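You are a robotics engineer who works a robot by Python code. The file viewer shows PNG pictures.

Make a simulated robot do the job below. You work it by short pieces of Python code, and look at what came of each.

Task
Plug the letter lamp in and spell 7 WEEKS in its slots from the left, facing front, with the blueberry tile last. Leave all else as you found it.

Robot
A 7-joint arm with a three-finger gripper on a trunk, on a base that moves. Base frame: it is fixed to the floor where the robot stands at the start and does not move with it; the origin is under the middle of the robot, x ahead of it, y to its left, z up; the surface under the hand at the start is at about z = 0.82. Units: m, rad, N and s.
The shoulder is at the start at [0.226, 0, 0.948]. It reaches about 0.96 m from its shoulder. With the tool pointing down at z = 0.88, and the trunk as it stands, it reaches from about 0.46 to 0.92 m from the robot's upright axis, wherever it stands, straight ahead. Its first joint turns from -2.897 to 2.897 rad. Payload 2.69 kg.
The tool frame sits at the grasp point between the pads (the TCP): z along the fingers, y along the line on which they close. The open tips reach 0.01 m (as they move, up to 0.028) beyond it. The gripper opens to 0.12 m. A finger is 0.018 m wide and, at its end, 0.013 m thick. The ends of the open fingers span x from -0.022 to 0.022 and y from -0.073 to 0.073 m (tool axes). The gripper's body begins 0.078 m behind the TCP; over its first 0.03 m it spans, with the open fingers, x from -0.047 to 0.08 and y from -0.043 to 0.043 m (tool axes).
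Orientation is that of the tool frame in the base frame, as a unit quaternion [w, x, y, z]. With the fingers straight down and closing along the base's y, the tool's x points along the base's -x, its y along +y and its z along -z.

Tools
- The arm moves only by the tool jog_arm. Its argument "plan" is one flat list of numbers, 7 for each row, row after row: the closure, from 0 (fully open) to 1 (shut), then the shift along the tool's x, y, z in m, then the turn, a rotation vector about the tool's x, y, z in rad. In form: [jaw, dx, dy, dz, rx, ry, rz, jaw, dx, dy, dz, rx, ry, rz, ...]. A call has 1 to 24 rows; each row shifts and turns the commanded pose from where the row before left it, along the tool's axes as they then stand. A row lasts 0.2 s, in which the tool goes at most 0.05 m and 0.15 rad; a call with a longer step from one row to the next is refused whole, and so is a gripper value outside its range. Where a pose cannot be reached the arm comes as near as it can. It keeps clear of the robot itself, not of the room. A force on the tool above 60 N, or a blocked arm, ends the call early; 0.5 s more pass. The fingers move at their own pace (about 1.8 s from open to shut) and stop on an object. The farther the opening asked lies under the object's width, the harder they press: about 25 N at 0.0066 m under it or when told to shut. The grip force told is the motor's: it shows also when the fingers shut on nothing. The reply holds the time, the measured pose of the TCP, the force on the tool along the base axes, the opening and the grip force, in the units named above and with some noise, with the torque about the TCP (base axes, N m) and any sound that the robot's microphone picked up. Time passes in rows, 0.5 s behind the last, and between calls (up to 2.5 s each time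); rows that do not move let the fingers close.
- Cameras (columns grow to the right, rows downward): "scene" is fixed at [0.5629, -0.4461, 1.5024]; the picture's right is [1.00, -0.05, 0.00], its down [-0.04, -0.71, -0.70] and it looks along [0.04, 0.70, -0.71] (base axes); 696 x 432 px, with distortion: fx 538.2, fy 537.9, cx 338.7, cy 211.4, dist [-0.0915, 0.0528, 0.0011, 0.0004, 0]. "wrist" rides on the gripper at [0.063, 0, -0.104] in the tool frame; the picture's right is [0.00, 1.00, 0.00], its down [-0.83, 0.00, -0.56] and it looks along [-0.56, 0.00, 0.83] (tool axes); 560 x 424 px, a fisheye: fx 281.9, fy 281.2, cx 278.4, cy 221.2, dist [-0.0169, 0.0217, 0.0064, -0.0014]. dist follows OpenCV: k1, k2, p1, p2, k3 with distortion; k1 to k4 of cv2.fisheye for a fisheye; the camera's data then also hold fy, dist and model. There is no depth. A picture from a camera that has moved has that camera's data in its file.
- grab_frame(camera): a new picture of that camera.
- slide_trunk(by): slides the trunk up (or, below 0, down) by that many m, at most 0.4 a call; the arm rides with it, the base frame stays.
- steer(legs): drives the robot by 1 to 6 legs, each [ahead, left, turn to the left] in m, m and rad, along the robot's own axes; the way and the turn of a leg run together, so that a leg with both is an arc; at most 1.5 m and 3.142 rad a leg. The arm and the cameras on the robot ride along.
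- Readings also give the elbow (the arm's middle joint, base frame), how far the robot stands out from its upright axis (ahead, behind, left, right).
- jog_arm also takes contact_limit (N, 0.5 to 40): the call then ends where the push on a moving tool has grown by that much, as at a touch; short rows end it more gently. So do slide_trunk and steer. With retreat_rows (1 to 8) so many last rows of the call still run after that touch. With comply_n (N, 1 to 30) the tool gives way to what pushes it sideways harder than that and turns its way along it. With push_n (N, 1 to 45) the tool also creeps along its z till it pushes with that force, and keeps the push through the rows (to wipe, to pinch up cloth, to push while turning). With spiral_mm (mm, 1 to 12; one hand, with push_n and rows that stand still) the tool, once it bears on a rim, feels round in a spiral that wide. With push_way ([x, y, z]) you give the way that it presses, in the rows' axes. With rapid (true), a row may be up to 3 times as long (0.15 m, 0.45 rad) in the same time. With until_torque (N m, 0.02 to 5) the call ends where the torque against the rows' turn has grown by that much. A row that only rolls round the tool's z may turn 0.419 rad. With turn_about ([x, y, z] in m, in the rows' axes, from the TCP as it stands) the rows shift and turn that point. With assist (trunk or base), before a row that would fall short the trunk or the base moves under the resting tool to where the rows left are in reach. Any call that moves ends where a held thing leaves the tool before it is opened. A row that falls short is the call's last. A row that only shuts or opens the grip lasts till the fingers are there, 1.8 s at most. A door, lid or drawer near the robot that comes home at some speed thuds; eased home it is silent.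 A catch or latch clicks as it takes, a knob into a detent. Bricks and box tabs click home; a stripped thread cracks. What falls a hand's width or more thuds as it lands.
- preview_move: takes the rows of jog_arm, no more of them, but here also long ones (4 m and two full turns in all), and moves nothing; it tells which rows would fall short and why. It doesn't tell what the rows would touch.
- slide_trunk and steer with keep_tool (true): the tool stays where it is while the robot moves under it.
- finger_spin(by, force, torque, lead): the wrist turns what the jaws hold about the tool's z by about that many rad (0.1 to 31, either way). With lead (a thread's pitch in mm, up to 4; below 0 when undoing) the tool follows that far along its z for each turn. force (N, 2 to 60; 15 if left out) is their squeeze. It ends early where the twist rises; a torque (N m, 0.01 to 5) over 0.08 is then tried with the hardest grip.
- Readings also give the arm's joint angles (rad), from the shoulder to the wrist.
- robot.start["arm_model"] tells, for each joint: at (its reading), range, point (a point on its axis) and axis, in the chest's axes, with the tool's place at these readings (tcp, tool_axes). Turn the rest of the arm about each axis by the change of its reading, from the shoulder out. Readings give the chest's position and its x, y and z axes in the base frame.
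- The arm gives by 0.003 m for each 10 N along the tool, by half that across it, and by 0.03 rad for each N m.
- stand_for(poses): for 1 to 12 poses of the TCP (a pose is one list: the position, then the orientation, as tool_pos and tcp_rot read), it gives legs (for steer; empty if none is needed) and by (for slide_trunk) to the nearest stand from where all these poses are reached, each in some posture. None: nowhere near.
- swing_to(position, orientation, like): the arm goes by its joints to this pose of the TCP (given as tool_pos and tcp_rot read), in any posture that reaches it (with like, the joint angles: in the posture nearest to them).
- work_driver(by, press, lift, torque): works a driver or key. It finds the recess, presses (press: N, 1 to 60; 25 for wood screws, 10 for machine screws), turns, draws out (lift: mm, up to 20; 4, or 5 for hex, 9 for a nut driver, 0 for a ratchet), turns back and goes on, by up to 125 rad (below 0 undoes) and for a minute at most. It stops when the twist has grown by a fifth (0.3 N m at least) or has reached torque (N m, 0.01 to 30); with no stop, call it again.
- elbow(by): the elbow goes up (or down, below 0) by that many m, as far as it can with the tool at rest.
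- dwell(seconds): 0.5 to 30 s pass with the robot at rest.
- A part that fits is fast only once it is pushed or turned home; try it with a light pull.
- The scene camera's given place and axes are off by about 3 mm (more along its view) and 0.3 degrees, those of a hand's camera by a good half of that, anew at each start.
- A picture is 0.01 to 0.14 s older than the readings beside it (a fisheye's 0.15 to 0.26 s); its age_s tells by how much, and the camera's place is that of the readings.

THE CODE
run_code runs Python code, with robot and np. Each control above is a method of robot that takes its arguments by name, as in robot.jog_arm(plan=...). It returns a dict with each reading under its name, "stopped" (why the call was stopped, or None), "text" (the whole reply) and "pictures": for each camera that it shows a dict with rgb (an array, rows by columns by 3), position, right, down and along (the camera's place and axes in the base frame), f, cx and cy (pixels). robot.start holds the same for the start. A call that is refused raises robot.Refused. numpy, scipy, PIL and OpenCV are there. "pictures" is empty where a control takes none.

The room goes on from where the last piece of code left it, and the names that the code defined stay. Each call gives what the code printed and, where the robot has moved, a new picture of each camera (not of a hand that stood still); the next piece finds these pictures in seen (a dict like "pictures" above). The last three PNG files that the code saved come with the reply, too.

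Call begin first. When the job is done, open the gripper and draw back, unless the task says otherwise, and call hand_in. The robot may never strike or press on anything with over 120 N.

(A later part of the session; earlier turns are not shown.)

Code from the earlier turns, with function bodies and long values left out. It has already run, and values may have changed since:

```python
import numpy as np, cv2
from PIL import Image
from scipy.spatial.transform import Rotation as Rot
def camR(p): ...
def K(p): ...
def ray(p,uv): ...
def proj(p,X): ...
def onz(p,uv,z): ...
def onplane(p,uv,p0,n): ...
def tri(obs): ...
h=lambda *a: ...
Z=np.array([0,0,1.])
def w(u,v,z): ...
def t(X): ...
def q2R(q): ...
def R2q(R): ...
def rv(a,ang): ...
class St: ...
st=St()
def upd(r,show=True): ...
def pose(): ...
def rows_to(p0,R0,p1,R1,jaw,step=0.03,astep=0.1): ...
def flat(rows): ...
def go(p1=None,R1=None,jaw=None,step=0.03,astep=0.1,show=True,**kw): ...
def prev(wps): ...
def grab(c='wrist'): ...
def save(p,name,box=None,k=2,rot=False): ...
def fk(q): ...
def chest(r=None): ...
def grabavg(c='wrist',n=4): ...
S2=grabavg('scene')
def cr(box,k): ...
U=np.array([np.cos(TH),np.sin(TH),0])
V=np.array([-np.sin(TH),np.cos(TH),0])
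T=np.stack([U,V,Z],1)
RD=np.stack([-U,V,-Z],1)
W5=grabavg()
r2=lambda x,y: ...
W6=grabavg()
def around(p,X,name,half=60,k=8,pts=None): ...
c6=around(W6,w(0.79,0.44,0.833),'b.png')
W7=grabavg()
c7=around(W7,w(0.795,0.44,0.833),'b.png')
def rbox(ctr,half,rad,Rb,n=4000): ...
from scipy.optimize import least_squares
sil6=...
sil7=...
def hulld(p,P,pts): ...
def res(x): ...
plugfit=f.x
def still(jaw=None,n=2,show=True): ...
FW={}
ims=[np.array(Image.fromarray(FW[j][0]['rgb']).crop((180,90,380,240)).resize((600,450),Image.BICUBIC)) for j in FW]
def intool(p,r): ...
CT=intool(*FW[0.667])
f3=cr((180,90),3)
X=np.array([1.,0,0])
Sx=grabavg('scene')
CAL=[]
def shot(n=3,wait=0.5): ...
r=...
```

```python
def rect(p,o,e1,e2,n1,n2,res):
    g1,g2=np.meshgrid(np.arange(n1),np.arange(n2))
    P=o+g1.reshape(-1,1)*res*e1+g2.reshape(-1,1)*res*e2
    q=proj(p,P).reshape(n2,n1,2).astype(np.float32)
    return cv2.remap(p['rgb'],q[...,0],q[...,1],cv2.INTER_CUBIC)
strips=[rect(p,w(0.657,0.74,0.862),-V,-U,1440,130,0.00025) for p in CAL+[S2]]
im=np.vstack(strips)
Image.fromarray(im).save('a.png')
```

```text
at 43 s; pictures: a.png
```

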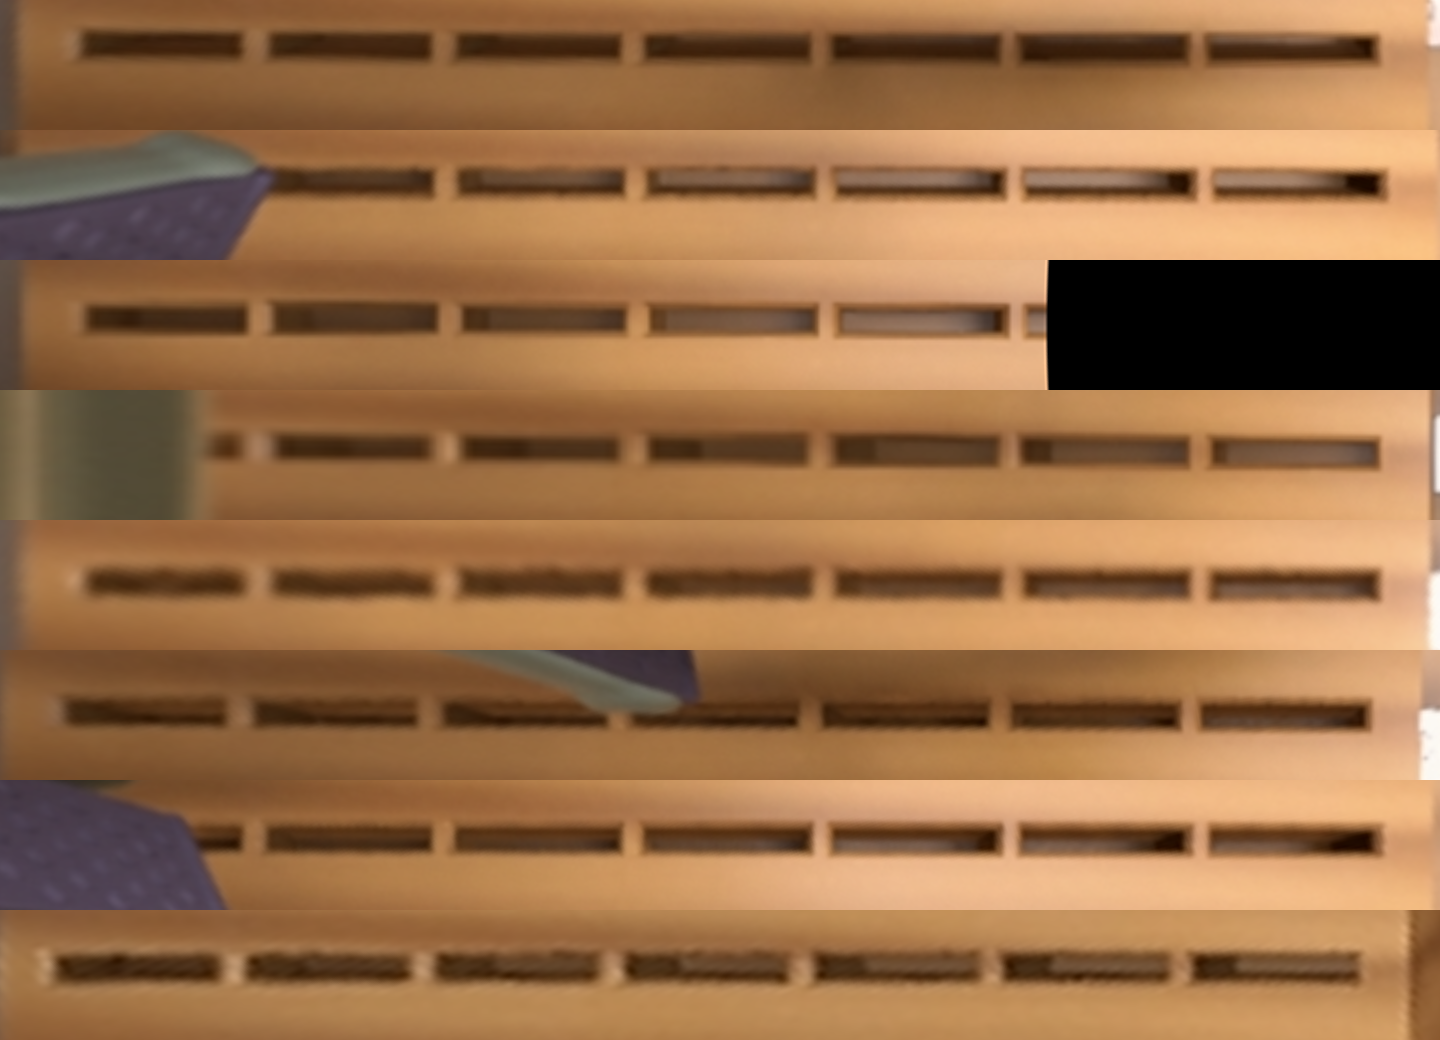

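```python
from scipy.ndimage import gaussian_filter1d
def peak(g,lo,hi):
    i=lo+np.argmax(g[lo:hi]); d=0.5*(g[i-1]-g[i+1])/(g[i-1]-2*g[i]+g[i+1]); return i+d
vis=[range(0,7),range(2,7),range(0,5),range(2,7),range(1,7),[0,1,4,5,6],range(1,7),range(0,7)]
off=[0,4,5,2,2,-10,0,-20]
OBS=[]
for n,(p,sx) in enumerate(zip(CAL+[S2],strips)):
    g=sx[...,0].astype(float)
    for k in vis[n]:
        x0=78+188.2*k+off[n]; x1=x0+170
        prof=gaussian_filter1d(g[:,int(x0+30):int(x1-30)].mean(1),1.5,order=1)
        ya=peak(-prof,25,56); yb=peak(prof,int(ya+20),int(ya+38))
        yc=(ya+yb)/2
        prof=gaussian_filter1d(g[int(yc-7):int(yc+8)].mean(0),1.5,order=1)
        xa=peak(-prof,int(x0-10),int(x0+14)); xb=peak(prof,int(x1-14),int(x1+10))
        P=w(0.657-yc*0.00025,0.74-(xa+xb)/2*0.00025,0.862)
        OBS.append((n,k,proj(p,P)[0],(xb-xa)/4,(yb-ya)/4,t(P)))
print(np.median([o[3] for o in OBS]),np.median([o[4] for o in OBS]))
HE=np.zeros(6)
def fix(p,he=None):
    he=HE if he is None else he
    q=dict(p); C=camR(p); q['position']=p['position']+C@he[:3]; C2=C@Rot.from_rotvec(he[3:]).as_matrix()
    q['right'],q['down'],q['along']=C2.T; return q
def slotP(x,k): return w(x[0]+x[3]*(3-k)*x[4],x[1]+(3-k)*x[4],x[2])
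def res(x):
    out=[]
    for n,k,px,*_ in OBS:
        if n==7: continue
        out+=list(proj(fix(CAL[n],x[5:11]),slotP(x,k))[0]-px)
    return np.r_[out,x[5:8]/0.002*0.5,x[8:11]/0.003*0.5]
f=least_squares(res,[0.6445,0.558,0.862,0,0.047,0,0,0,0,0,0],x_scale=1e-3)
print(f.x, np.sqrt(np.mean(f.fun**2)))
for n in range(7):
    print(n,np.mean([t(onz(fix(CAL[n],f.x[5:]),o[2],f.x[2])[0]-slotP(f.x,o[1]))*1000 for o in OBS if o[0]==n],0))
he=f.x[5:]; CT2=fix(CT,he); print(CT2['position'])
for lab,px,x in [('s+',(781-600,217),0.009),('s-',(788-600,305),-0.009),('d+',(1031-600,146),0.022),('d-',(1015-600,375),-0.022)]:
    print(lab,onplane(CT2,f3(*px),[x,0,0],X))
```

```text
41.62359825801404 6.78065678822594
[ 0.6431  0.5585  0.8671  0.0019  0.0468 -0.0006  0.003  -0.0018 -0.0025 -0.0015 -0.0019] 1.0492610221340726
0 [0.9666 0.0727 0.    ]
1 [-1.353   0.6724  0.    ]
2 [-0.1036 -0.1117  0.    ]
3 [-0.0334 -0.0167  0.    ]
4 [-0.3154 -0.5011  0.    ]
5 [-0.5386  0.7747  0.    ]
6 [ 0.843  -0.4072  0.    ]
[ 0.0615 -0.0001 -0.1076]
s+ [[ 0.009  -0.0197  0.0243]]
s- [[-0.009  -0.0198  0.0265]]
d+ [[0.022  0.0213 0.024 ]]
d- [[-0.022   0.0218  0.0239]]
at 43 s; pictures: none, as the robot has not moved
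```

```python
ps=[grab() for _ in range(5)]
print(np.array([p['position'] for p in ps]).std(0),np.array([p['along'] for p in ps]).std(0))
fobs=[((781-600,217),[0.009,-0.0205,0.028]),((788-600,305),[-0.009,-0.0205,0.028]),((1031-600,146),[0.022,0.0205,0.028]),((1015-600,375),[-0.022,0.0205,0.028]),((1025-600,245),[0.004,0.0205,0.028]),((1022-600,290),[-0.004,0.0205,0.028])]
def res2(x):
    r=res(x[:11]); out=[]
    for px,P in fobs: out+=list(proj(fix(CT,x[5:11]),P)[0]-f3(*px))
    return np.r_[r,np.array(out)*2]
f=least_squares(res2,f.x,x_scale=1e-3)
print(f.x, np.sqrt(np.mean(f.fun**2)),f.fun[-12:]/2)
for n in range(7):
    print(n,np.round([t(onz(fix(CAL[n],f.x[5:]),o[2],f.x[2])[0]-slotP(f.x,o[1]))[:2]*1000 for o in OBS if o[0]==n],1).tolist())
```

```text
[0. 0. 0.] [0. 0. 0.]
[ 0.6433  0.5585  0.8633  0.0023  0.0467 -0.0023  0.0011  0.0016 -0.0011  0.0035  0.0007] 1.158248363862872 [ 0.1181 -0.0143 -0.2602  2.0201  0.0984 -0.3803 -0.7103 -0.4706 -0.353   0.0502 -0.4831 -1.0528]
0 [[0.8, -0.7], [0.6, -0.4], [0.7, -0.0], [0.8, 0.1], [0.8, 0.3], [0.8, 0.3], [1.0, 0.9]]
1 [[0.0, 1.2], [-4.3, 1.2], [-3.9, 0.6], [0.5, 0.8], [0.4, 1.3]]
2 [[-0.4, 0.2], [0.5, 0.1], [0.3, 0.0], [0.1, -0.2], [0.3, -0.4]]
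3 [[0.3, 0.1], [0.5, -0.1], [0.1, -0.3], [0.5, 0.1], [-0.3, -0.4]]
4 [[-0.8, -0.1], [-0.6, -0.3], [-0.5, -0.5], [-0.6, -0.8], [-0.5, -0.8], [-0.5, -0.7]]
5 [[-0.4, 2.4], [-0.5, 1.7], [-0.7, 0.1], [-0.7, -0.3], [-0.9, 0.2]]
6 [[0.8, -0.5], [0.7, -0.7], [0.7, -0.9], [0.6, -1.0], [1.4, -1.0], [0.8, 0.3]]
at 43 s; pictures: none, as the robot has not moved
```

```python
f=least_squares(res2,f.x,x_scale=1e-3,loss='cauchy',f_scale=0.7)
print(f.x); HE=f.x[5:].copy(); LP=f.x[:5].copy()
for n in range(7):
    print(n,np.median([t(onz(fix(CAL[n]),o[2],f.x[2])[0]-slotP(f.x,o[1]))[:2]*1000 for o in OBS if o[0]==n],0))
W6f,W7f=fix(W6),fix(W7)
for k,o in {'tip up':[(W6f,c6(459,775)),(W7f,c7(212,580))],'tip low':[(W6f,c6(484,672)),(W7f,c7(264,501))],
 'relief end':[(W6f,c6(838,490)),(W7f,c7(668,795))]}.items():
    X_,e=tri(o); print(k,t(X_),np.array(e).ravel())
def resp(x):
    P=rbox(w(*x[:3]),x[3:6],x[6],rv(Z,x[7]*1000)@T)
    return np.r_[hulld(W6f,P,sil6),hulld(W7f,P,sil7),(x[2]-0.8335)*1000]
g=least_squares(resp,plugfit,x_scale=1e-3,jac=lambda x:np.array([(resp(x+1e-4*e)-resp(x-1e-4*e))/2e-4 for e in np.eye(8)]).T); print(g.x,np.round(g.fun,1))
# patch study
A,B=np.meshgrid(np.arange(-7,7.01,.25),np.arange(-12,12.01,.25))
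for phi in [40,45,50,55,60,65]:
    sn,cs=np.sin(np.radians(phi)),np.cos(np.radians(phi)); N=A*cs+B*sn; D=A*sn-B*cs
    for prot in [4,7]:
        best=None
        for c in np.arange(-5,18,.25):
            e=(12+prot-(c+22)*cs)/sn
            dn=max(abs(-3*cs-c)-9,0); dd=max(-3*sn-e,0)
            if np.hypot(dn,dd)<6.2: continue
            m=(abs(N-c)<9)&(D<e); m2=(abs(N-c)>4)&(abs(N-c)<22)&(D<e)
            sc=min((m&m2).sum(),m.sum())/16
            if best is None or sc>best[0]: best=(sc,m.sum()/16,c,round(e,1))
        print(phi,prot,best)
```

```text
[ 0.6438  0.5588  0.8622  0.0053  0.0468 -0.0019  0.0006  0.0025 -0.0028  0.0005  0.0024]
0 [0.1635 0.0458]
1 [-0.765  1.13 ]
2 [-0.1613  0.0718]
3 [0.3131 0.2607]
4 [-0.2122 -0.4555]
5 [-0.4334  0.0945]
6 [ 0.6916 -1.0651]
tip up [0.819  0.4406 0.8458] [ 0.4  0.7  0.6 -0.8]
tip low [0.8185 0.4405 0.8273] [ 0.2  0.4  0.3 -0.4]
relief end [0.7859 0.4732 0.8366] [ 0.4  0.9  0.6 -0.8]
[0.7903 0.4392 0.8338 0.0109 0.0193 0.0172 0.0032 0.0036] [-0.6 -0.2 -0.1  0.4 -0.2 -0.1  0.4  0.3  0.3  0.4 -0.3 -0.7 -0.4 -0.8 -0.4  0.4  0.5  1.   0.8 -0.1 -0.   0.   0.5 -0.4  0.1 -0.3 -0.6 -0.4 -0.3
  0.8  0.3]
40 4 (np.float64(10.4375), np.float64(32.875), np.float64(5.75), np.float64(-8.2))
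40 7 (np.float64(24.8125), np.float64(33.1875), np.float64(9.25), np.float64(-7.7))
45 4 (np.float64(19.6875), np.float64(29.4375), np.float64(8.75), np.float64(-8.1))
45 7 (np.float64(26.1875), np.float64(30.6875), np.float64(11.5), np.float64(-6.6))
50 4 (np.float64(24.8125), np.float64(29.0625), np.float64(11.25), np.float64(-7.0))
50 7 (np.float64(32.25), np.float64(37.625), np.float64(13.0), np.float64(-4.6))
55 4 (np.float64(30.8125), np.float64(34.625), np.float64(13.0), np.float64(-5.0))
55 7 (np.float64(45.4375), np.float64(57.6875), np.float64(13.5), np.float64(-1.7))
60 4 (np.float64(42.125), np.float64(49.9375), np.float64(13.75), np.float64(-2.2))
60 7 (np.float64(59.375), np.float64(79.4375), np.float64(13.75), np.float64(1.3))
65 4 (np.float64(55.875), np.float64(71.1875), np.float64(14.0), np.float64(0.9))
65 7 (np.float64(71.3125), np.float64(92.125), np.float64(14.0), np.float64(4.2))
at 43 s; pictures: none, as the robot has not moved
```

```python
R90=rv(Z,90)@RD
def touch(p1,lim=3,step=0.002,**kw):
    r=go(p1,step=step,contact_limit=lim,**kw); return r
go(w(0.66,0.45,0.95),R90,jaw=0.9,astep=0.14); still(0.9,1)
go(w(0.66,0.45,0.902)); r=touch(w(0.66,0.45,0.882),2.5); still(n=3)
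go(w(0.66,0.45,0.92)); go(w(0.728,0.44,0.92)); go(w(0.728,0.44,0.86)); r=touch(w(0.728,0.44,0.838),2.5); still(n=3)
go(w(0.728,0.44,0.91))
```

```text
t46 uvz [0.6591 0.4462 0.9523] F [ 0.3 -1.1 -0.1] Tq [ 0.04  0.   -0.01] w 0.0124 gf 0.1 elb [0.35 0.63 1.15] stop None
    joints allow a turn about the tool's z of: [2.094, -4.014]
t46 uvz [0.6591 0.4459 0.9523] F [0.  0.1 0.5] Tq [-0.   -0.01  0.02] w 0.0124 gf 0.1 elb [0.35 0.63 1.15] stop None
    mean force: [0.67, 0.17, 0.12] | joints allow a turn about the tool's z of: [2.094, -4.014]
t47 uvz [0.6592 0.4519 0.8999] F [ 0.2 -0.5  0.3] Tq [-0.01  0.03  0.  ] w 0.0124 gf 0.1 elb [0.35 0.64 1.13] stop None
    joints allow a turn about the tool's z of: [2.094, -4.014]
t48 uvz [0.6614 0.4507 0.8936] F [-0.7 -0.2  0.7] Tq [-0.03 -0.02 -0.01] w 0.0124 gf 0.0 elb [0.35 0.64 1.12] stop stopped in row 7: the force on the tool changed by as much as was asked; the commanded pose now lies on the row's line, as far along as the tool got
    joints allow a turn about the tool's z of: [2.094, -4.014] | stopped in row 7: the force on the tool changed by as much as was asked; the commanded pose now lies on the row's line, as far along as the tool got
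t49 uvz [0.6615 0.4508 0.8926] F [ 0.5 -0.  -0.3] Tq [-0.01 -0.03 -0.01] w 0.0124 gf 0.0 elb [0.35 0.64 1.12] stop None
    mean force: [0.03, -0.01, 0.28] | joints allow a turn about the tool's z of: [2.094, -4.014]
t50 uvz [0.6576 0.4497 0.9195] F [0.1 0.3 0.1] Tq [-0.02 -0.    0.  ] w 0.0124 gf 0.0 elb [0.35 0.63 1.14] stop None
    joints allow a turn about the tool's z of: [2.094, -4.014]
t51 uvz [0.7303 0.4411 0.9215] F [ 0.  -0.6 -0.4] Tq [ 0.02 -0.01  0.01] w 0.0124 gf 0.2 elb [0.41 0.6  1.13] stop None
    joints allow a turn about the tool's z of: [1.92, -4.014]
t52 uvz [0.7275 0.4398 0.8592] F [ 0.9 -0.1 -0.6] Tq [-0.02 -0.    0.  ] w 0.0124 gf 0.1 elb [0.41 0.61 1.1 ] stop None
    joints allow a turn about the tool's z of: [1.92, -4.014]
t54 uvz [0.7274 0.4387 0.8475] F [-0.6 -0.2 -0.2] Tq [ 0.02  0.02 -0.02] w 0.0124 gf 0.1 elb [0.41 0.61 1.09] stop stopped in row 8: the force on the tool changed by as much as was asked; the commanded pose now lies on the row's line, as far along as the tool got
    joints allow a turn about the tool's z of: [1.92, -4.014] | stopped in row 8: the force on the tool changed by as much as was asked; the commanded pose now lies on the row's line, as far along as the tool got
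t55 uvz [0.7294 0.4392 0.8477] F [ 0.3 -0.1  0.8] Tq [0.02 0.03 0.  ] w 0.0124 gf 0.2 elb [0.41 0.61 1.09] stop None
    mean force: [0.07, 0.31, 0.05] | joints allow a turn about the tool's z of: [1.92, -4.014]
t56 uvz [0.7278 0.4396 0.912 ] F [ 0.4  0.4 -0.2] Tq [-0.01 -0.01  0.  ] w 0.0124 gf 0.0 elb [0.4  0.6  1.12] stop None
    joints allow a turn about the tool's z of: [1.92, -4.014]
at 56 s; pictures: scene, wrist
```

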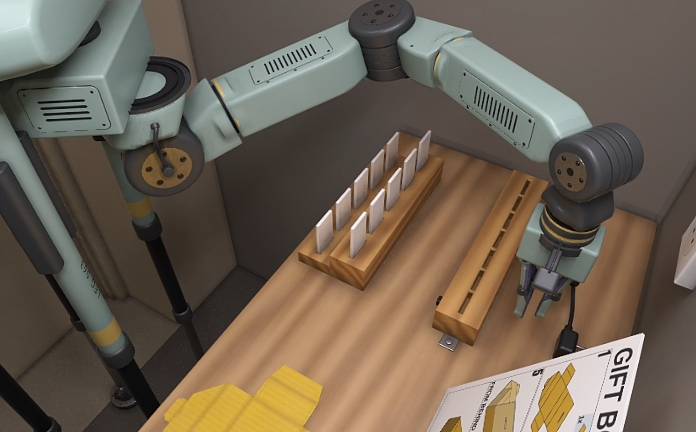

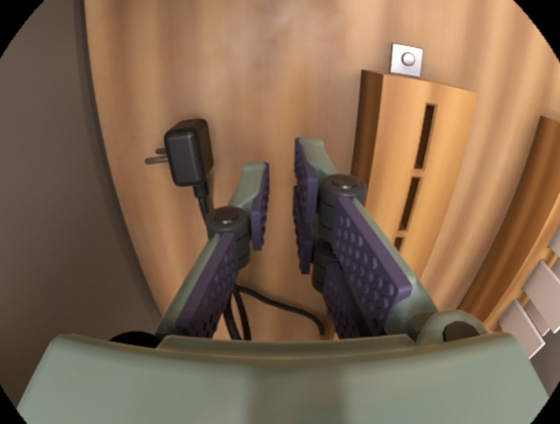

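```python
f=least_squares(lambda x:np.r_[res2(x),(x[2]-0.8648)*20000],f.x,x_scale=1e-3,loss='soft_l1',f_scale=0.5)
print(f.x,np.round(f.fun[-13:-1]/2,1)); HE=f.x[5:].copy(); LP=f.x[:5].copy()
for n in range(7):
    print(n,np.median([t(onz(fix(CAL[n]),o[2],f.x[2])[0]-slotP(f.x,o[1]))[:2]*1000 for o in OBS if o[0]==n],0))
def err(p1,R1):
    p0,R0=pose(); return t(p1-p0)*1000, np.degrees(t(Rot.from_matrix(R1@R0.T).as_rotvec()))
def settle(p1,R1,tol=0.4,atol=0.25,n=4,gain=0.8):
    for i in range(n):
        e,ae=err(p1,R1)
        if np.linalg.norm(e)<tol and np.linalg.norm(ae)<atol: break
        p0,R0=pose()
        upd(robot.jog_arm(plan=flat([[st.jaw,*(gain*R0.T@(p1-p0)),*(gain*Rot.from_matrix(R0.T@R1).as_rotvec())],[st.jaw,0,0,0,0,0,0]])),False)
    e,ae=err(p1,R1); print('  settled',i,np.round(e,2),np.round(ae,2),'F',np.round(t(st.r['wrist_force']),1))
R180=rv(Z,180)@RD
def pgrasp(ctr,yaw,phi,c,e):
    R=rv(Z,yaw)@rv(V,-phi)@R180
    return ctr+R[:,0]*c/1000+R[:,2]*(e/1000-0.028),R
PC=w(0.7897,0.4392,0.837)
pg,Rg=pgrasp(PC,3.4,55,13.7,-1.7); print(t(pg))
go(w(0.70,0.45,0.98),rv(Z,135)@RD,jaw=0.5,astep=0.14); go(w(0.70,0.45,0.98),R180,astep=0.14)
ph=pg-0.03*Rg[:,2]+0.04*Z
prev([(ph+0.03*Z,Rg),(pg,Rg)])
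```

```text
[ 0.6437  0.5582  0.8648  0.0042  0.0466 -0.0019  0.0003  0.0013 -0.0073  0.0005  0.0009] [ 0.2  0.  -0.1  1.9  0.1 -0.3 -0.7 -0.7 -0.4  0.  -0.5 -1.1]
0 [0.6059 0.0047]
1 [-0.4325  1.5911]
2 [-0.0273  0.2316]
3 [ 0.2678 -0.1869]
4 [-0.2539 -0.3852]
5 [-0.9177  0.1008]
6 [ 0.4254 -0.5855]
[0.7733 0.4382 0.8653]
t57 uvz [0.6985 0.4481 0.9775] F [-0.3  0.3  0.2] Tq [0.   0.01 0.  ] w 0.0606 gf 0.0 elb [0.38 0.6  1.16] stop None
    joints allow a turn about the tool's z of: [2.793, -3.316]
t59 uvz [0.6993 0.4509 0.9808] F [-0.6  0.5  0.7] Tq [-0.04 -0.01 -0.03] w 0.0606 gf 0.0 elb [0.38 0.6  1.17] stop None
    joints allow a turn about the tool's z of: [3.491, -2.443]
5 every row is in reach
at 59 s; pictures: scene, wrist
```

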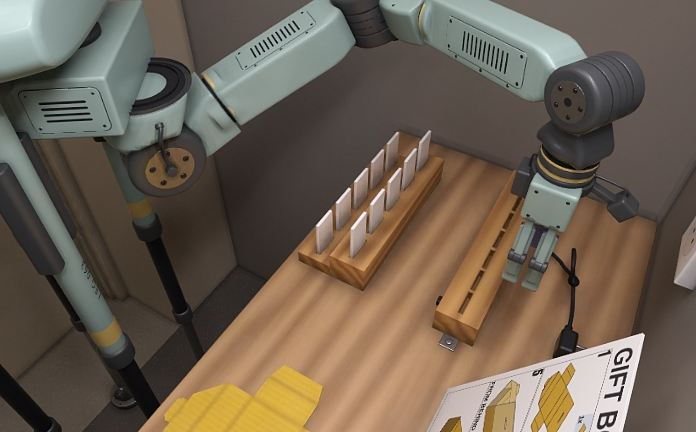

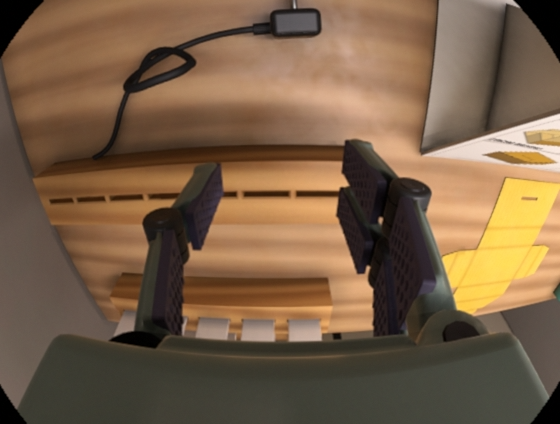

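```python
SC=w(0.857,0.491,1.06)
def psock(phi,c,e,gap):
    R=rv(U,-90)@rv(V,-phi)@R180
    return SC-U*(0.012+gap)+R[:,0]*c/1000+R[:,2]*(e/1000-0.028),R
p1,R1=psock(55,13.7,-1.7,0.07); print(t(p1),t(R1.T))
Rm=rv(V,-55)@R180
prev([(w(0.74,0.46,1.02),Rm),(p1,R1),psock(55,13.7,-1.7,0.0)])
r=go(w(0.74,0.46,1.02),Rm); print(r['joint angles'])
```

```text
[0.7585 0.5193 1.06  ] [[ 0.5736  0.8192  0.    ]
 [-0.     -0.      1.    ]
 [ 0.8192 -0.5736  0.    ]]
11 every row is in reach
t61 uvz [0.7429 0.4595 1.0182] F [-0.4  0.4 -0.2] Tq [-0.01  0.04 -0.01] w 0.0606 gf 0.1 elb [0.26 0.67 1.1 ] stop None
    joints allow a turn about the tool's z of: [4.014, -2.967]
[-0.846, 1.745, 1.297, 2.142, 1.981, 1.014, -0.901]
at 61 s; pictures: scene, wrist
```

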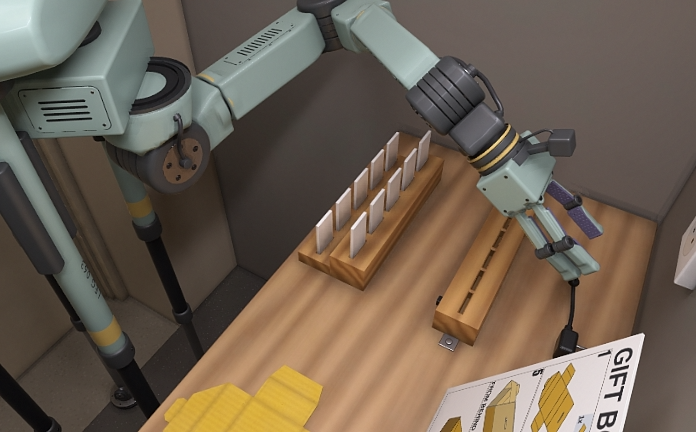

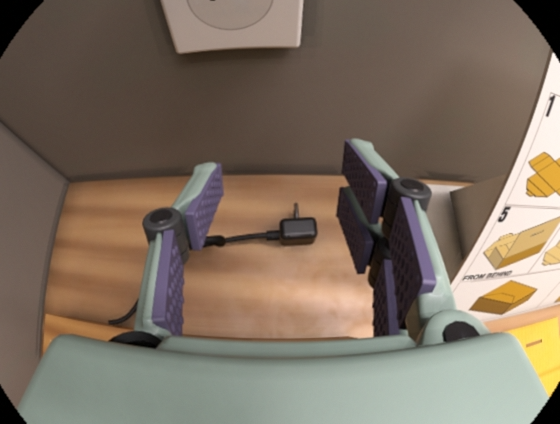

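```python
Wp0=shot()
r=go(w(0.745,0.49,1.05),rv(U,-45)@Rm,astep=0.08); print(r['joint angles'])
if t(r['elbow'])[1]<0.70:
    r=go(p1,R1,astep=0.08); print(r['joint angles'])
    settle(p1,R1)
    Ws1=shot(); cs1=around(Ws1,SC,'b.png')
```

```text
t64 uvz [0.7433 0.4911 1.0522] F [-0.4 -0.3  0.3] Tq [-0.05  0.02 -0.02] w 0.0606 gf 0.0 elb [0.24 0.68 0.99] stop None
    joints allow a turn about the tool's z of: [3.84, -3.142]
[-0.908, 1.436, 1.138, 1.946, 1.489, 0.871, -0.836]
t67 uvz [0.7596 0.5183 1.0604] F [-0.2  0.1 -0.5] Tq [-0.   -0.01 -0.04] w 0.0606 gf 0.0 elb [0.25 0.65 0.88] stop None
    joints allow a turn about the tool's z of: [4.014, -3.665]
[-0.862, 1.105, 1.054, 1.808, 1.168, 0.737, -0.909]
  settled 3 [ 0.49 -1.22 -0.8 ] [ 0.17 -0.06  0.36] F [ 0.6 -0.1  1. ]
b.png (np.int64(217), np.int64(38), np.int64(337), np.int64(158)) 8
at 69 s; pictures: scene, wrist, b.png
```

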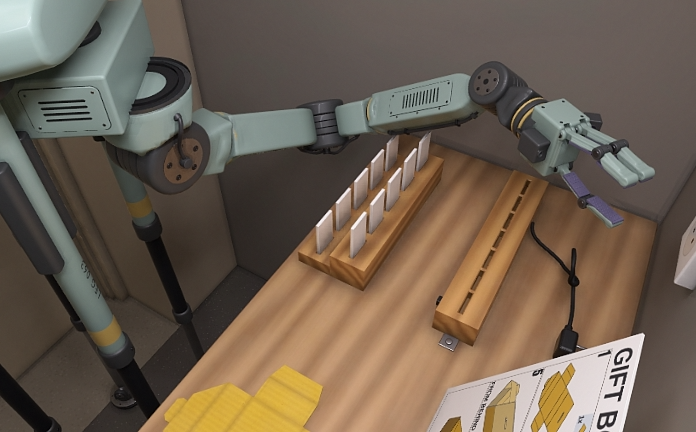

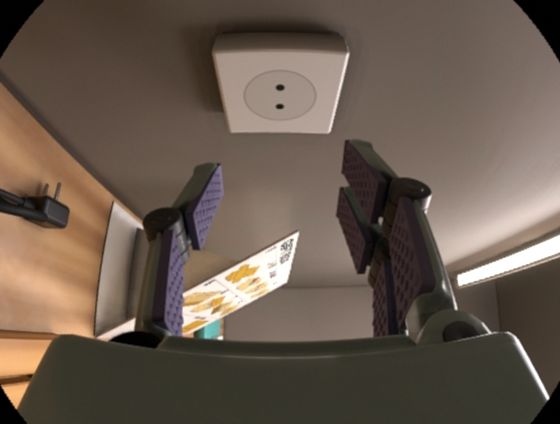

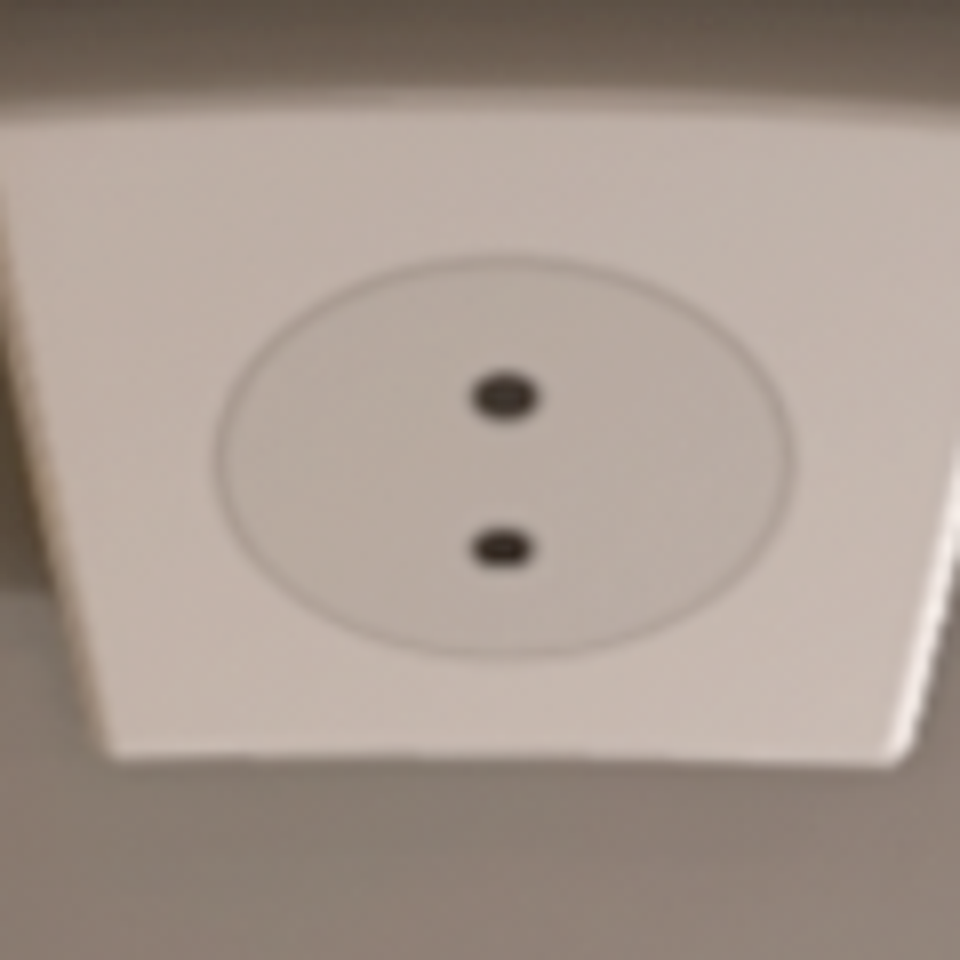

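```python
r=upd(robot.elbow(by=0.12)); print(r['joint angles'])
r=upd(robot.elbow(by=0.16)); print(r['joint angles'])
S3=grabavg('scene')
Image.fromarray(np.hstack([np.array(Image.fromarray(p['rgb']).crop((290,120,460,300)).resize((680,720),Image.BICUBIC)) for p in [S2,S3]])).save('a.png')
```

```text
t71 uvz [0.7594 0.5204 1.06  ] F [-0.4 -0.1 -0.1] Tq [-0.02  0.03 -0.01] w 0.0606 gf 0.0 elb [0.22 0.69 1.  ] stop None
[-0.995, 1.466, 1.408, 1.799, 0.443, 0.463, -0.421]
t73 uvz [0.7595 0.5203 1.0603] F [-0.4 -0.1  0.5] Tq [0.01 0.02 0.01] w 0.0606 gf 0.1 elb [0.22 0.66 1.16] stop None
[-0.974, 1.969, 1.817, 1.798, -0.86, 0.581, 0.588]
at 73 s; pictures: scene, wrist, a.png
```

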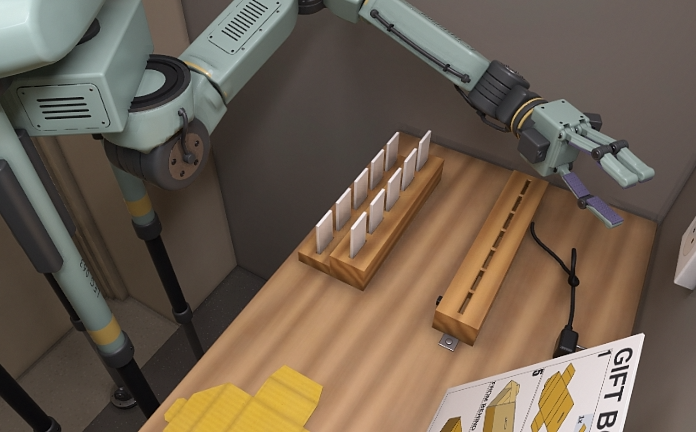

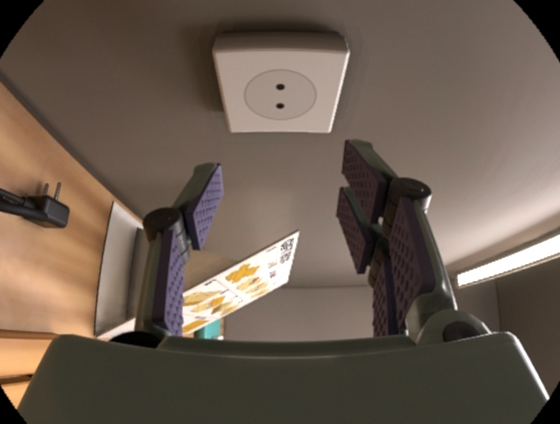

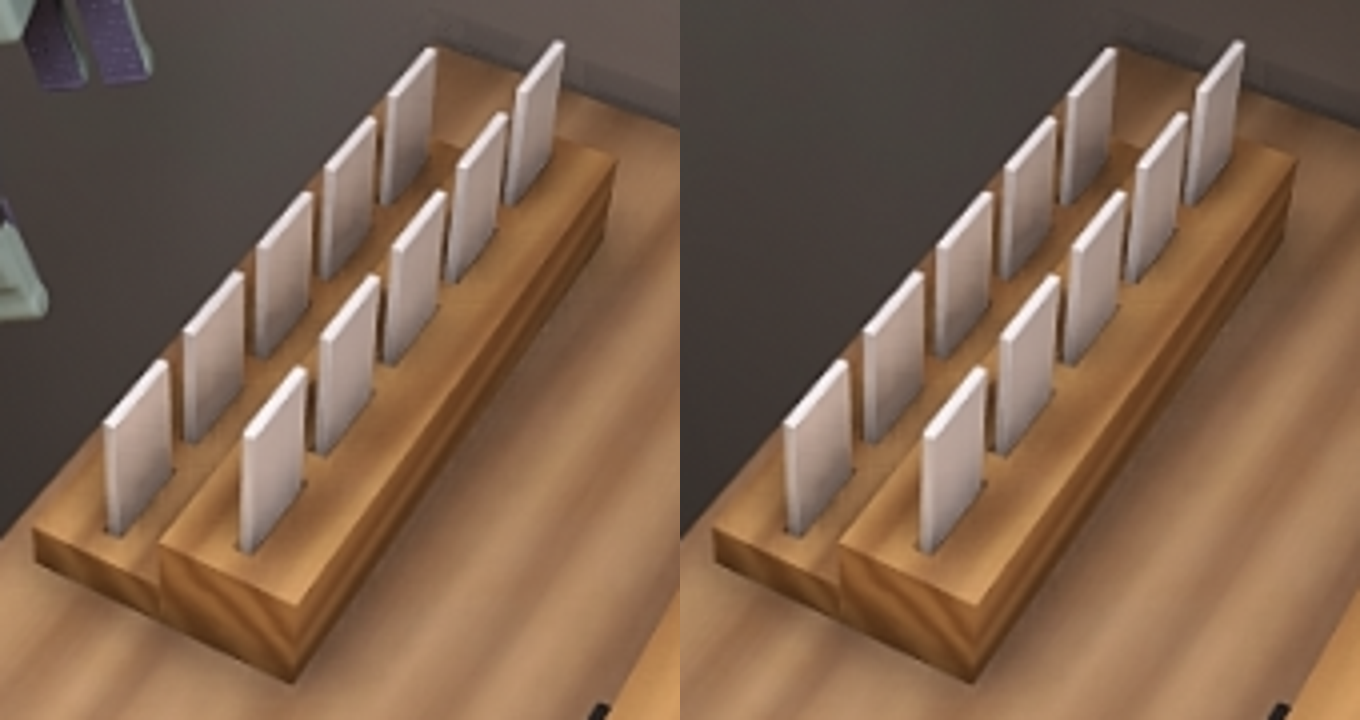

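```python
from scipy.spatial.transform import Slerp
def gog(p1,R1=None,chunk=0.08,achunk=0.3,zmin=1.10,vmax=0.705,step=0.03,astep=0.1,**kw):
    p0,R0=pose(); R1=R0 if R1 is None else R1; p1=np.array(p1)
    rvv=Rot.from_matrix(R0.T@R1).as_rotvec()
    n=max(1,int(np.ceil(max(np.linalg.norm(p1-p0)/chunk,np.linalg.norm(rvv)/achunk))))
    for i in range(1,n+1):
        r=go(p0+(p1-p0)*i/n,R0@Rot.from_rotvec(rvv*i/n).as_matrix(),show=False,step=step,astep=astep,**kw)
        if r['stopped'] or 'out of reach' in r['text']: upd(r); raise RuntimeError('stopped')
        e=t(r['elbow'])
        if e[2]<zmin:
            r=upd(robot.elbow(by=float(zmin+0.05-e[2])),False); print('  elbow raised',e,t(r['elbow'])); e=t(r['elbow'])
        if e[1]>vmax: upd(r); raise RuntimeError('elbow near wall')
    upd(r); print('  q',r['joint angles']); return r
def blob(p,px,rad=6):
    g=p['rgb'].astype(float).mean(2); px=np.array(px,float)
    for _ in range(3):
        x,y=np.round(px).astype(int); sub=g[y-rad:y+rad+1,x-rad:x+rad+1]
        wt=np.clip(np.percentile(sub,75)*0.9-sub,0,None); yy,xx=np.mgrid[y-rad:y+rad+1,x-rad:x+rad+1]
        px=np.array([(wt*xx).sum(),(wt*yy).sum()])/wt.sum()
    return px
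Ws2=shot()
gog(p1+0.035*U+0.01*V,R1); Ws3=shot()
R65=psock(75,13.7,-1.7,0.07)[1]
gog(w(0.78,0.47,1.06),R65); Ws4=shot()
HO=[]
for dv in [0.0095,-0.0095]:
    o=[]
    for p in [W5,Ws1,Ws2,Ws3,Ws4]:
        pf=fix(p); o.append((pf,blob(p,proj(pf,SC+dv*V+0.002*Z)[0])))
    X_,e=tri(o); print(t(X_),np.array(e).ravel()); HO.append(o)
```

```text
t74 uvz [0.7915 0.5314 1.0611] F [-0.6 -0.2  0.3] Tq [ 0.   -0.02  0.  ] w 0.0606 gf 0.1 elb [0.25 0.67 1.15] stop None
    joints allow a turn about the tool's z of: [3.84, -3.665]
  q [-0.89, 1.925, 1.82, 1.674, -0.764, 0.576, 0.499]
  elbow raised [0.2229 0.6855 1.0885] [0.2304 0.6627 1.1549]
t77 uvz [0.7816 0.4691 1.0589] F [ 0.2  0.  -0.2] Tq [ 0.03 -0.02  0.01] w 0.0606 gf 0.0 elb [0.24 0.64 1.2 ] stop None
    joints allow a turn about the tool's z of: [1.047, -5.585]
  q [-0.904, 2.101, 1.813, 2.096, -2.34, 0.478, 1.918]
[0.8567 0.4983 1.0594] [ 0.3 -0.2 -0.5  0.7 -0.7  0.6  0.4 -1.4  1.3  0.2]
[0.8567 0.4792 1.0594] [ 0.3 -0.2 -0.5  0.7 -0.7  0.6  0.4 -1.4  1.2  0.2]
at 78 s; pictures: scene, wrist
```

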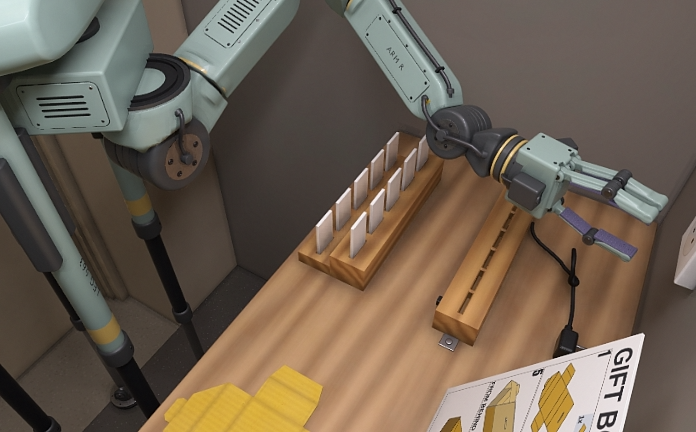

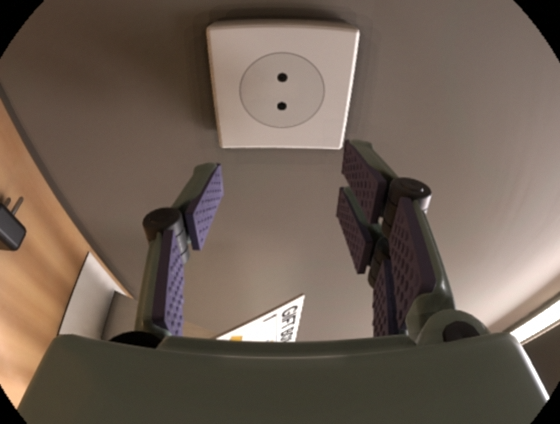

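```python
SC=w(0.8567,0.4888,1.0594)
gog(w(0.76,0.50,1.06),psock(50,13.7,-1.7,0.07)[1])
gog(w(0.745,0.48,1.05),rv(U,-45)@rv(V,-50)@R180)
gog(w(0.74,0.45,1.0),Rg)
```

```text
elbow raised [0.2179 0.6845 0.9811] [0.2129 0.6901 1.0448]
  elbow raised [0.2297 0.6818 0.9773] [0.2258 0.687  0.9964]
t82 uvz [0.7597 0.5004 1.0597] F [-0.8 -0.6 -0.1] Tq [-0.01 -0.02  0.05] w 0.0606 gf 0.0 elb [0.23 0.69 1.  ] stop None
    out of reach, approached as far as the arm can: row 1
  q [-0.958, 1.471, 1.403, 1.77, -2.765, -0.531, 2.786]
  elbow raised [0.2221 0.6894 1.0181] [0.2193 0.6877 1.0614]
  elbow raised [0.2177 0.6818 1.0897] [0.2155 0.6727 1.1362]
t87 uvz [0.744  0.4793 1.0485] F [-0.2  0.8  0.1] Tq [-0.03 -0.03  0.02] w 0.0606 gf 0.0 elb [0.21 0.66 1.18] stop None
    joints allow a turn about the tool's z of: [0.524, -6.109]
  q [-1.012, 1.998, 1.525, 1.913, -2.51, -0.433, 2.822]
t90 uvz [0.7376 0.4487 1.    ] F [ 0.4 -0.4 -0.2] Tq [-0.01 -0.04 -0.01] w 0.0606 gf 0.0 elb [0.25 0.64 1.2 ] stop None
    joints allow a turn about the tool's z of: [1.047, -6.283]
  q [-0.874, 2.058, 1.489, 2.196, -1.101, -0.782, 1.906]
at 90 s; pictures: scene, wrist
```

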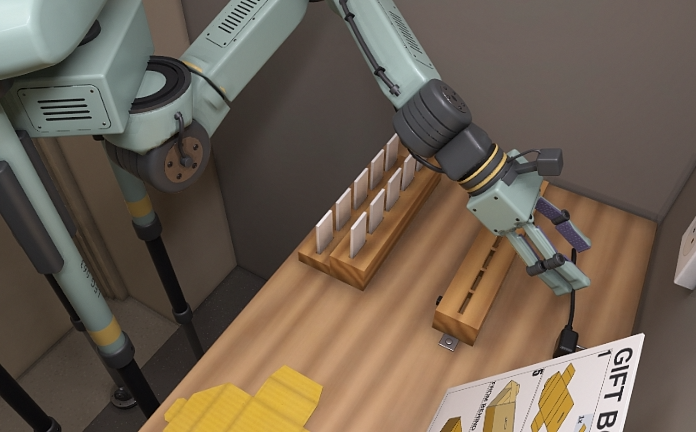

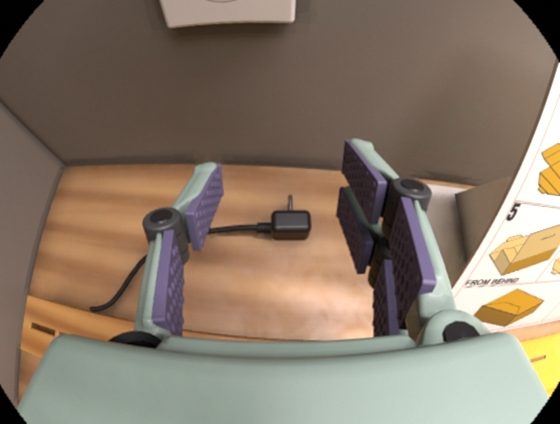

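```python
gog(w(0.70,0.50,1.10))
d=w(0,-0.10,0)
r=upd(robot.steer(legs=[[float(d[0]),float(d[1]),0.0]],keep_tool=True)); print(r['joint angles'],r['robot x, y, heading'])
def fkw(q):
    cp,cR=chest(); p,R,pts,ax=fk(np.array(q)); return cp+cR@p,cR@R,cp+pts@cR.T
q=np.array(r['joint angles']); q2=q.copy(); q2[4]+=np.pi; q2[5]*=-1; q2[6]-=np.pi
print(q2)
for a_ in np.linspace(0,1,9):
    p,R,pts=fkw(q+(q2-q)*a_); print(np.round(t(p+0.028*R[:,2]),3),np.round(t(p+R@[0.08,0,-0.1]),3))
```

```text
t92 uvz [0.6971 0.5    1.1015] F [-0.5 -0.8  0.4] Tq [ 0.02  0.01 -0.01] w 0.0606 gf 0.0 elb [0.2  0.67 1.15] stop None
    joints allow a turn about the tool's z of: [0.698, -5.76]
  q [-1.014, 1.878, 1.124, 2.117, -1.428, -1.033, 2.339]
t95 uvz [0.6994 0.5002 1.1   ] F [-0.4 -0.3 -0.6] Tq [ 0.01 -0.    0.  ] w 0.0606 gf 0.2 elb [0.18 0.58 1.11] stop None
[-1.089, 1.773, 1.14, 1.953, -1.524, -1.004, 2.66] [0.0559, 0.085, 0.004]
[-1.089   1.773   1.14    1.953   1.6176  1.004  -0.4816]
[0.721 0.503 1.085] [0.662 0.499 1.224]
[0.759 0.532 1.176] [0.653 0.522 1.283]
[0.767 0.516 1.262] [0.631 0.516 1.328]
[0.756 0.464 1.315] [0.612 0.491 1.352]
[0.74  0.4   1.316] [0.606 0.458 1.353]
[0.73  0.356 1.269] [0.614 0.428 1.332]
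[0.728 0.355 1.194] [0.633 0.418 1.293]
[0.729 0.408 1.123] [0.655 0.441 1.25 ]
[0.721 0.503 1.085] [0.662 0.499 1.224]
at 95 s; pictures: scene, wrist
```

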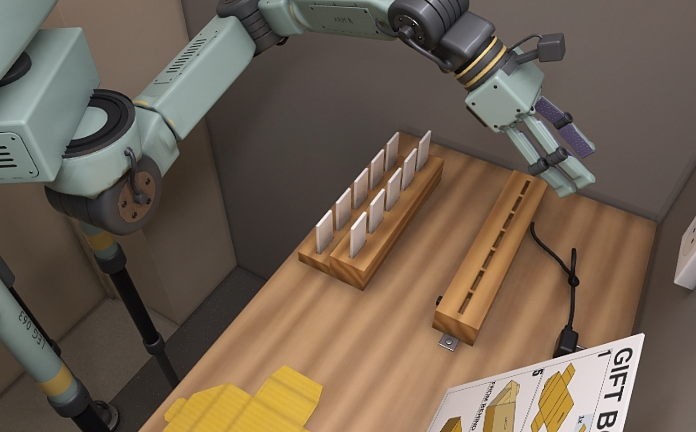

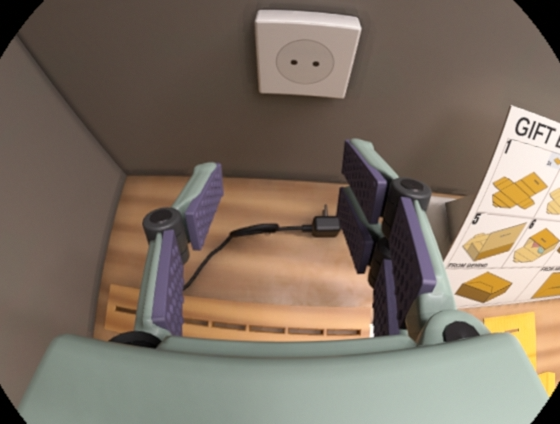

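```python
for a_ in [0.35,0.65,1.0]:
    qq=q+(q2-q)*a_; p,R,pts=fkw(qq)
    r=upd(robot.swing_to(position=[float(x) for x in p],orientation=[float(x) for x in R2q(R)],like=[float(x) for x in qq])); print(r['joint angles'],qq)
    if r['stopped'] or np.abs(np.array(r['joint angles'])-qq).max()>0.5: break
```

```text
t97 uvz [0.7323 0.4776 1.2995] F [0.2 0.2 0.4] Tq [-0.02 -0.02  0.  ] w 0.0606 gf 0.1 elb [0.17 0.58 1.12] stop None
[-1.096, 1.789, 1.148, 1.951, -0.396, -0.29, 1.52] [-1.089   1.773   1.14    1.953  -0.4244 -0.3012  1.5604]
t99 uvz [0.7042 0.3648 1.2532] F [-0.5 -0.2 -0.3] Tq [-0.    0.02  0.  ] w 0.0606 gf 0.1 elb [0.18 0.58 1.12] stop None
[-1.094, 1.772, 1.141, 1.96, 0.52, 0.298, 0.616] [-1.089   1.773   1.14    1.953   0.518   0.3012  0.618 ]
t101 uvz [0.7001 0.501  1.103 ] F [-0.7 -0.  -1.7] Tq [0.01 0.03 0.02] w 0.0606 gf 0.0 elb [0.18 0.58 1.11] stop None
[-1.087, 1.777, 1.138, 1.951, 1.618, 1.005, -0.485] [-1.089   1.773   1.14    1.953   1.6176  1.004  -0.4816]
at 101 s; pictures: scene, wrist
```

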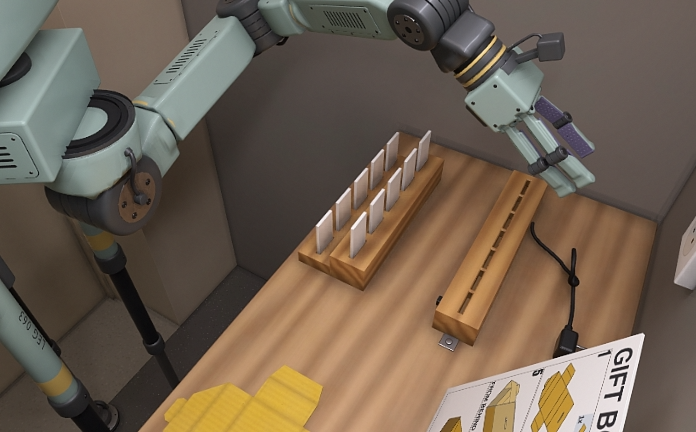

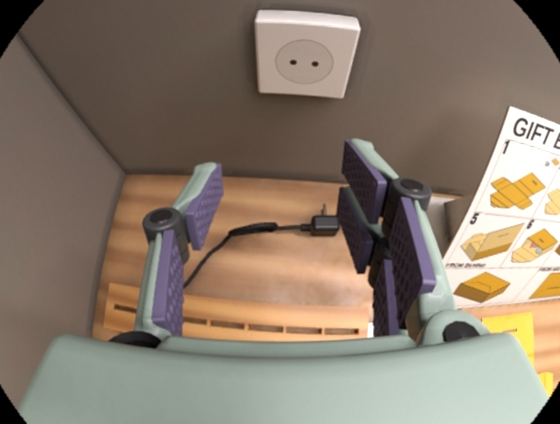

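```python
gog(pg+0.045*Z-0.005*U,Rg,zmin=1.09)
Wh=shot()
def plugpts(C,R):
    # R columns: pin axis, lead axis, up
    pts=[[0.012,0,0.0095],[0.029,0,0.0095],[0.029,0,-0.0095],[-0.003,0.034,0]]
    for a in [-0.009,0.009]:
        for b in [-0.017,0.017]: pts.append([a,b,0.017])
    return C+np.array(pts)@R.T
ch=around(fix(Wh),PC,'b.png',half=60,k=8,pts=plugpts(PC,rv(Z,3.4)@T))
```

```text
elbow raised [0.2241 0.5897 1.0632] [0.2167 0.5691 1.1358]
  elbow raised [0.2514 0.5812 1.0898] [0.2532 0.5653 1.1373]
t106 uvz [0.769  0.4392 0.9093] F [-0.6 -0.4  0.7] Tq [-0.03  0.02 -0.03] w 0.0606 gf 0.1 elb [0.25 0.57 1.14] stop None
  q [-0.873, 1.902, 1.733, 2.042, 2.238, 0.602, -1.152]
b.png (np.int64(222), np.int64(162), np.int64(342), np.int64(282)) 8
at 106 s; pictures: scene, wrist, b.png
```

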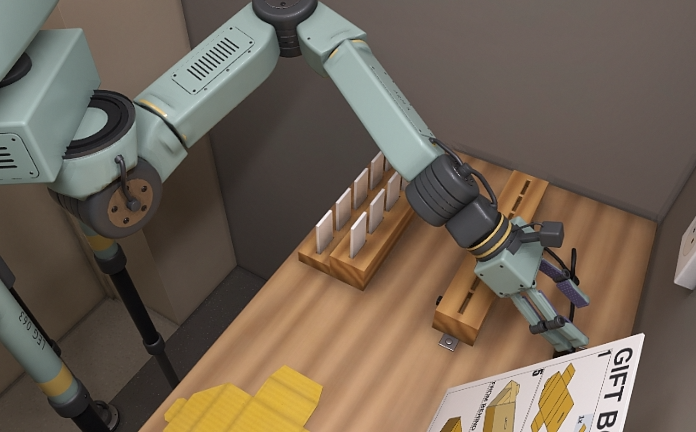

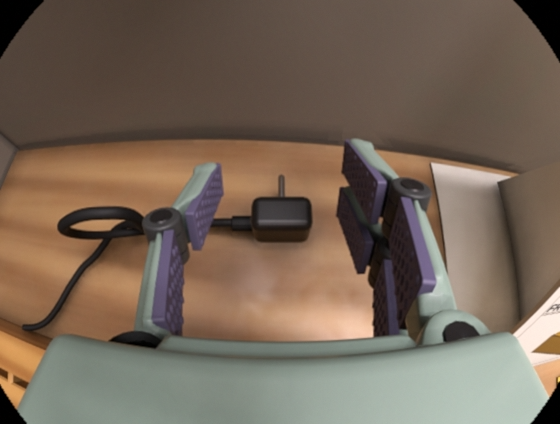

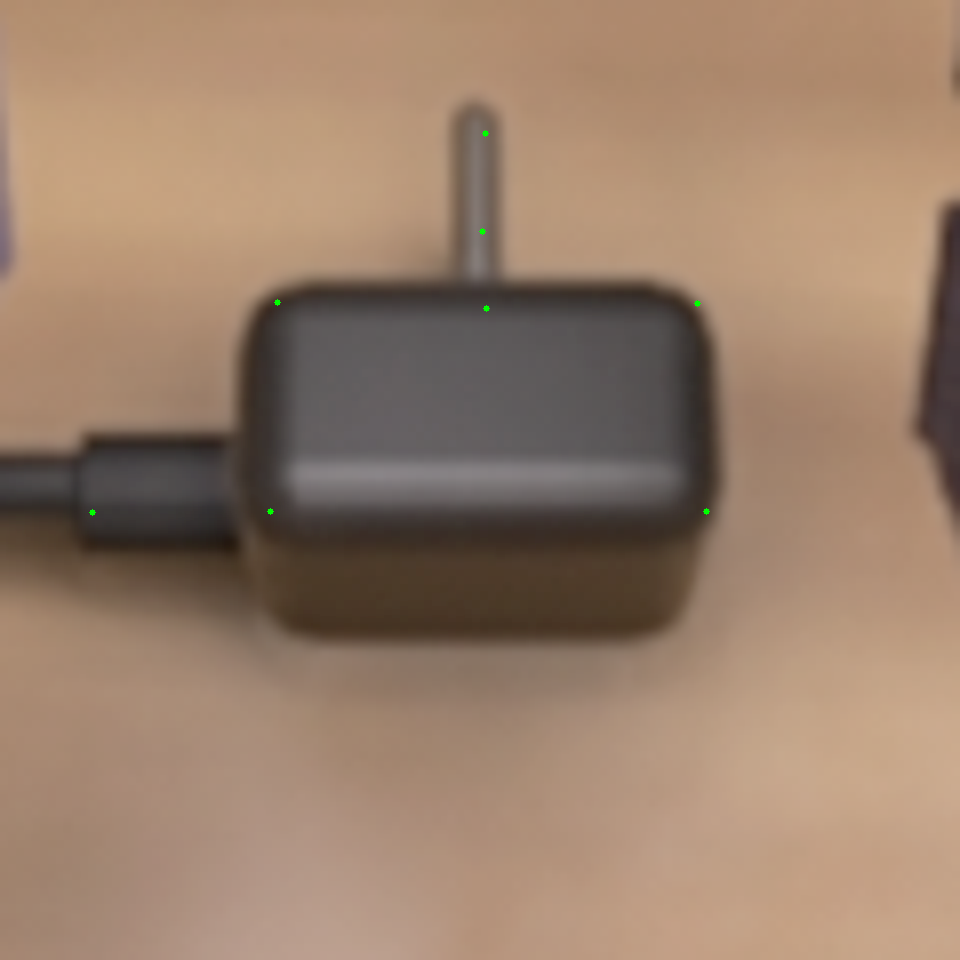

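```python
PC=w(0.7905,0.4398,0.837)
pg,Rg=pgrasp(PC,3.5,55,13.7,-1.7)
go(pg+0.02*Z,Rg,step=0.01,jaw=0.53)
r=go(pg,Rg,step=0.003,contact_limit=4)
if not r['stopped']: settle(pg,Rg,tol=0.6,atol=0.35,gain=0.6)
Wg=shot(); print(err(pg,Rg))
cg=around(fix(Wg),PC,'b.png',half=80,k=6)
save(grabavg('scene'),'a.png',box=(420,200,660,400),k=4)
```

```text
t107 uvz [0.7729 0.439  0.8866] F [-0.4 -0.5  0.7] Tq [ 0.03 -0.02 -0.03] w 0.0564 gf 0.1 elb [0.26 0.57 1.12] stop None
    joints allow a turn about the tool's z of: [4.712, -3.316]
t109 uvz [0.7734 0.4393 0.8648] F [-0.5  1.   3.1] Tq [ 0.04 -0.04  0.01] w 0.0564 gf 0.3 elb [0.26 0.57 1.1 ] stop None
    joints allow a turn about the tool's z of: [4.887, -2.967]
  settled 3 [-0.2  -0.64 -1.14] [-0.04  0.19 -0.  ] F [1.1 1.1 2.1]
(array([-0.2833, -0.6989, -1.0424]), array([-0.0447,  0.1904, -0.0049]))
b.png (np.int64(202), np.int64(118), np.int64(362), np.int64(278)) 6
at 112 s; pictures: scene, wrist, b.png, a.png
```

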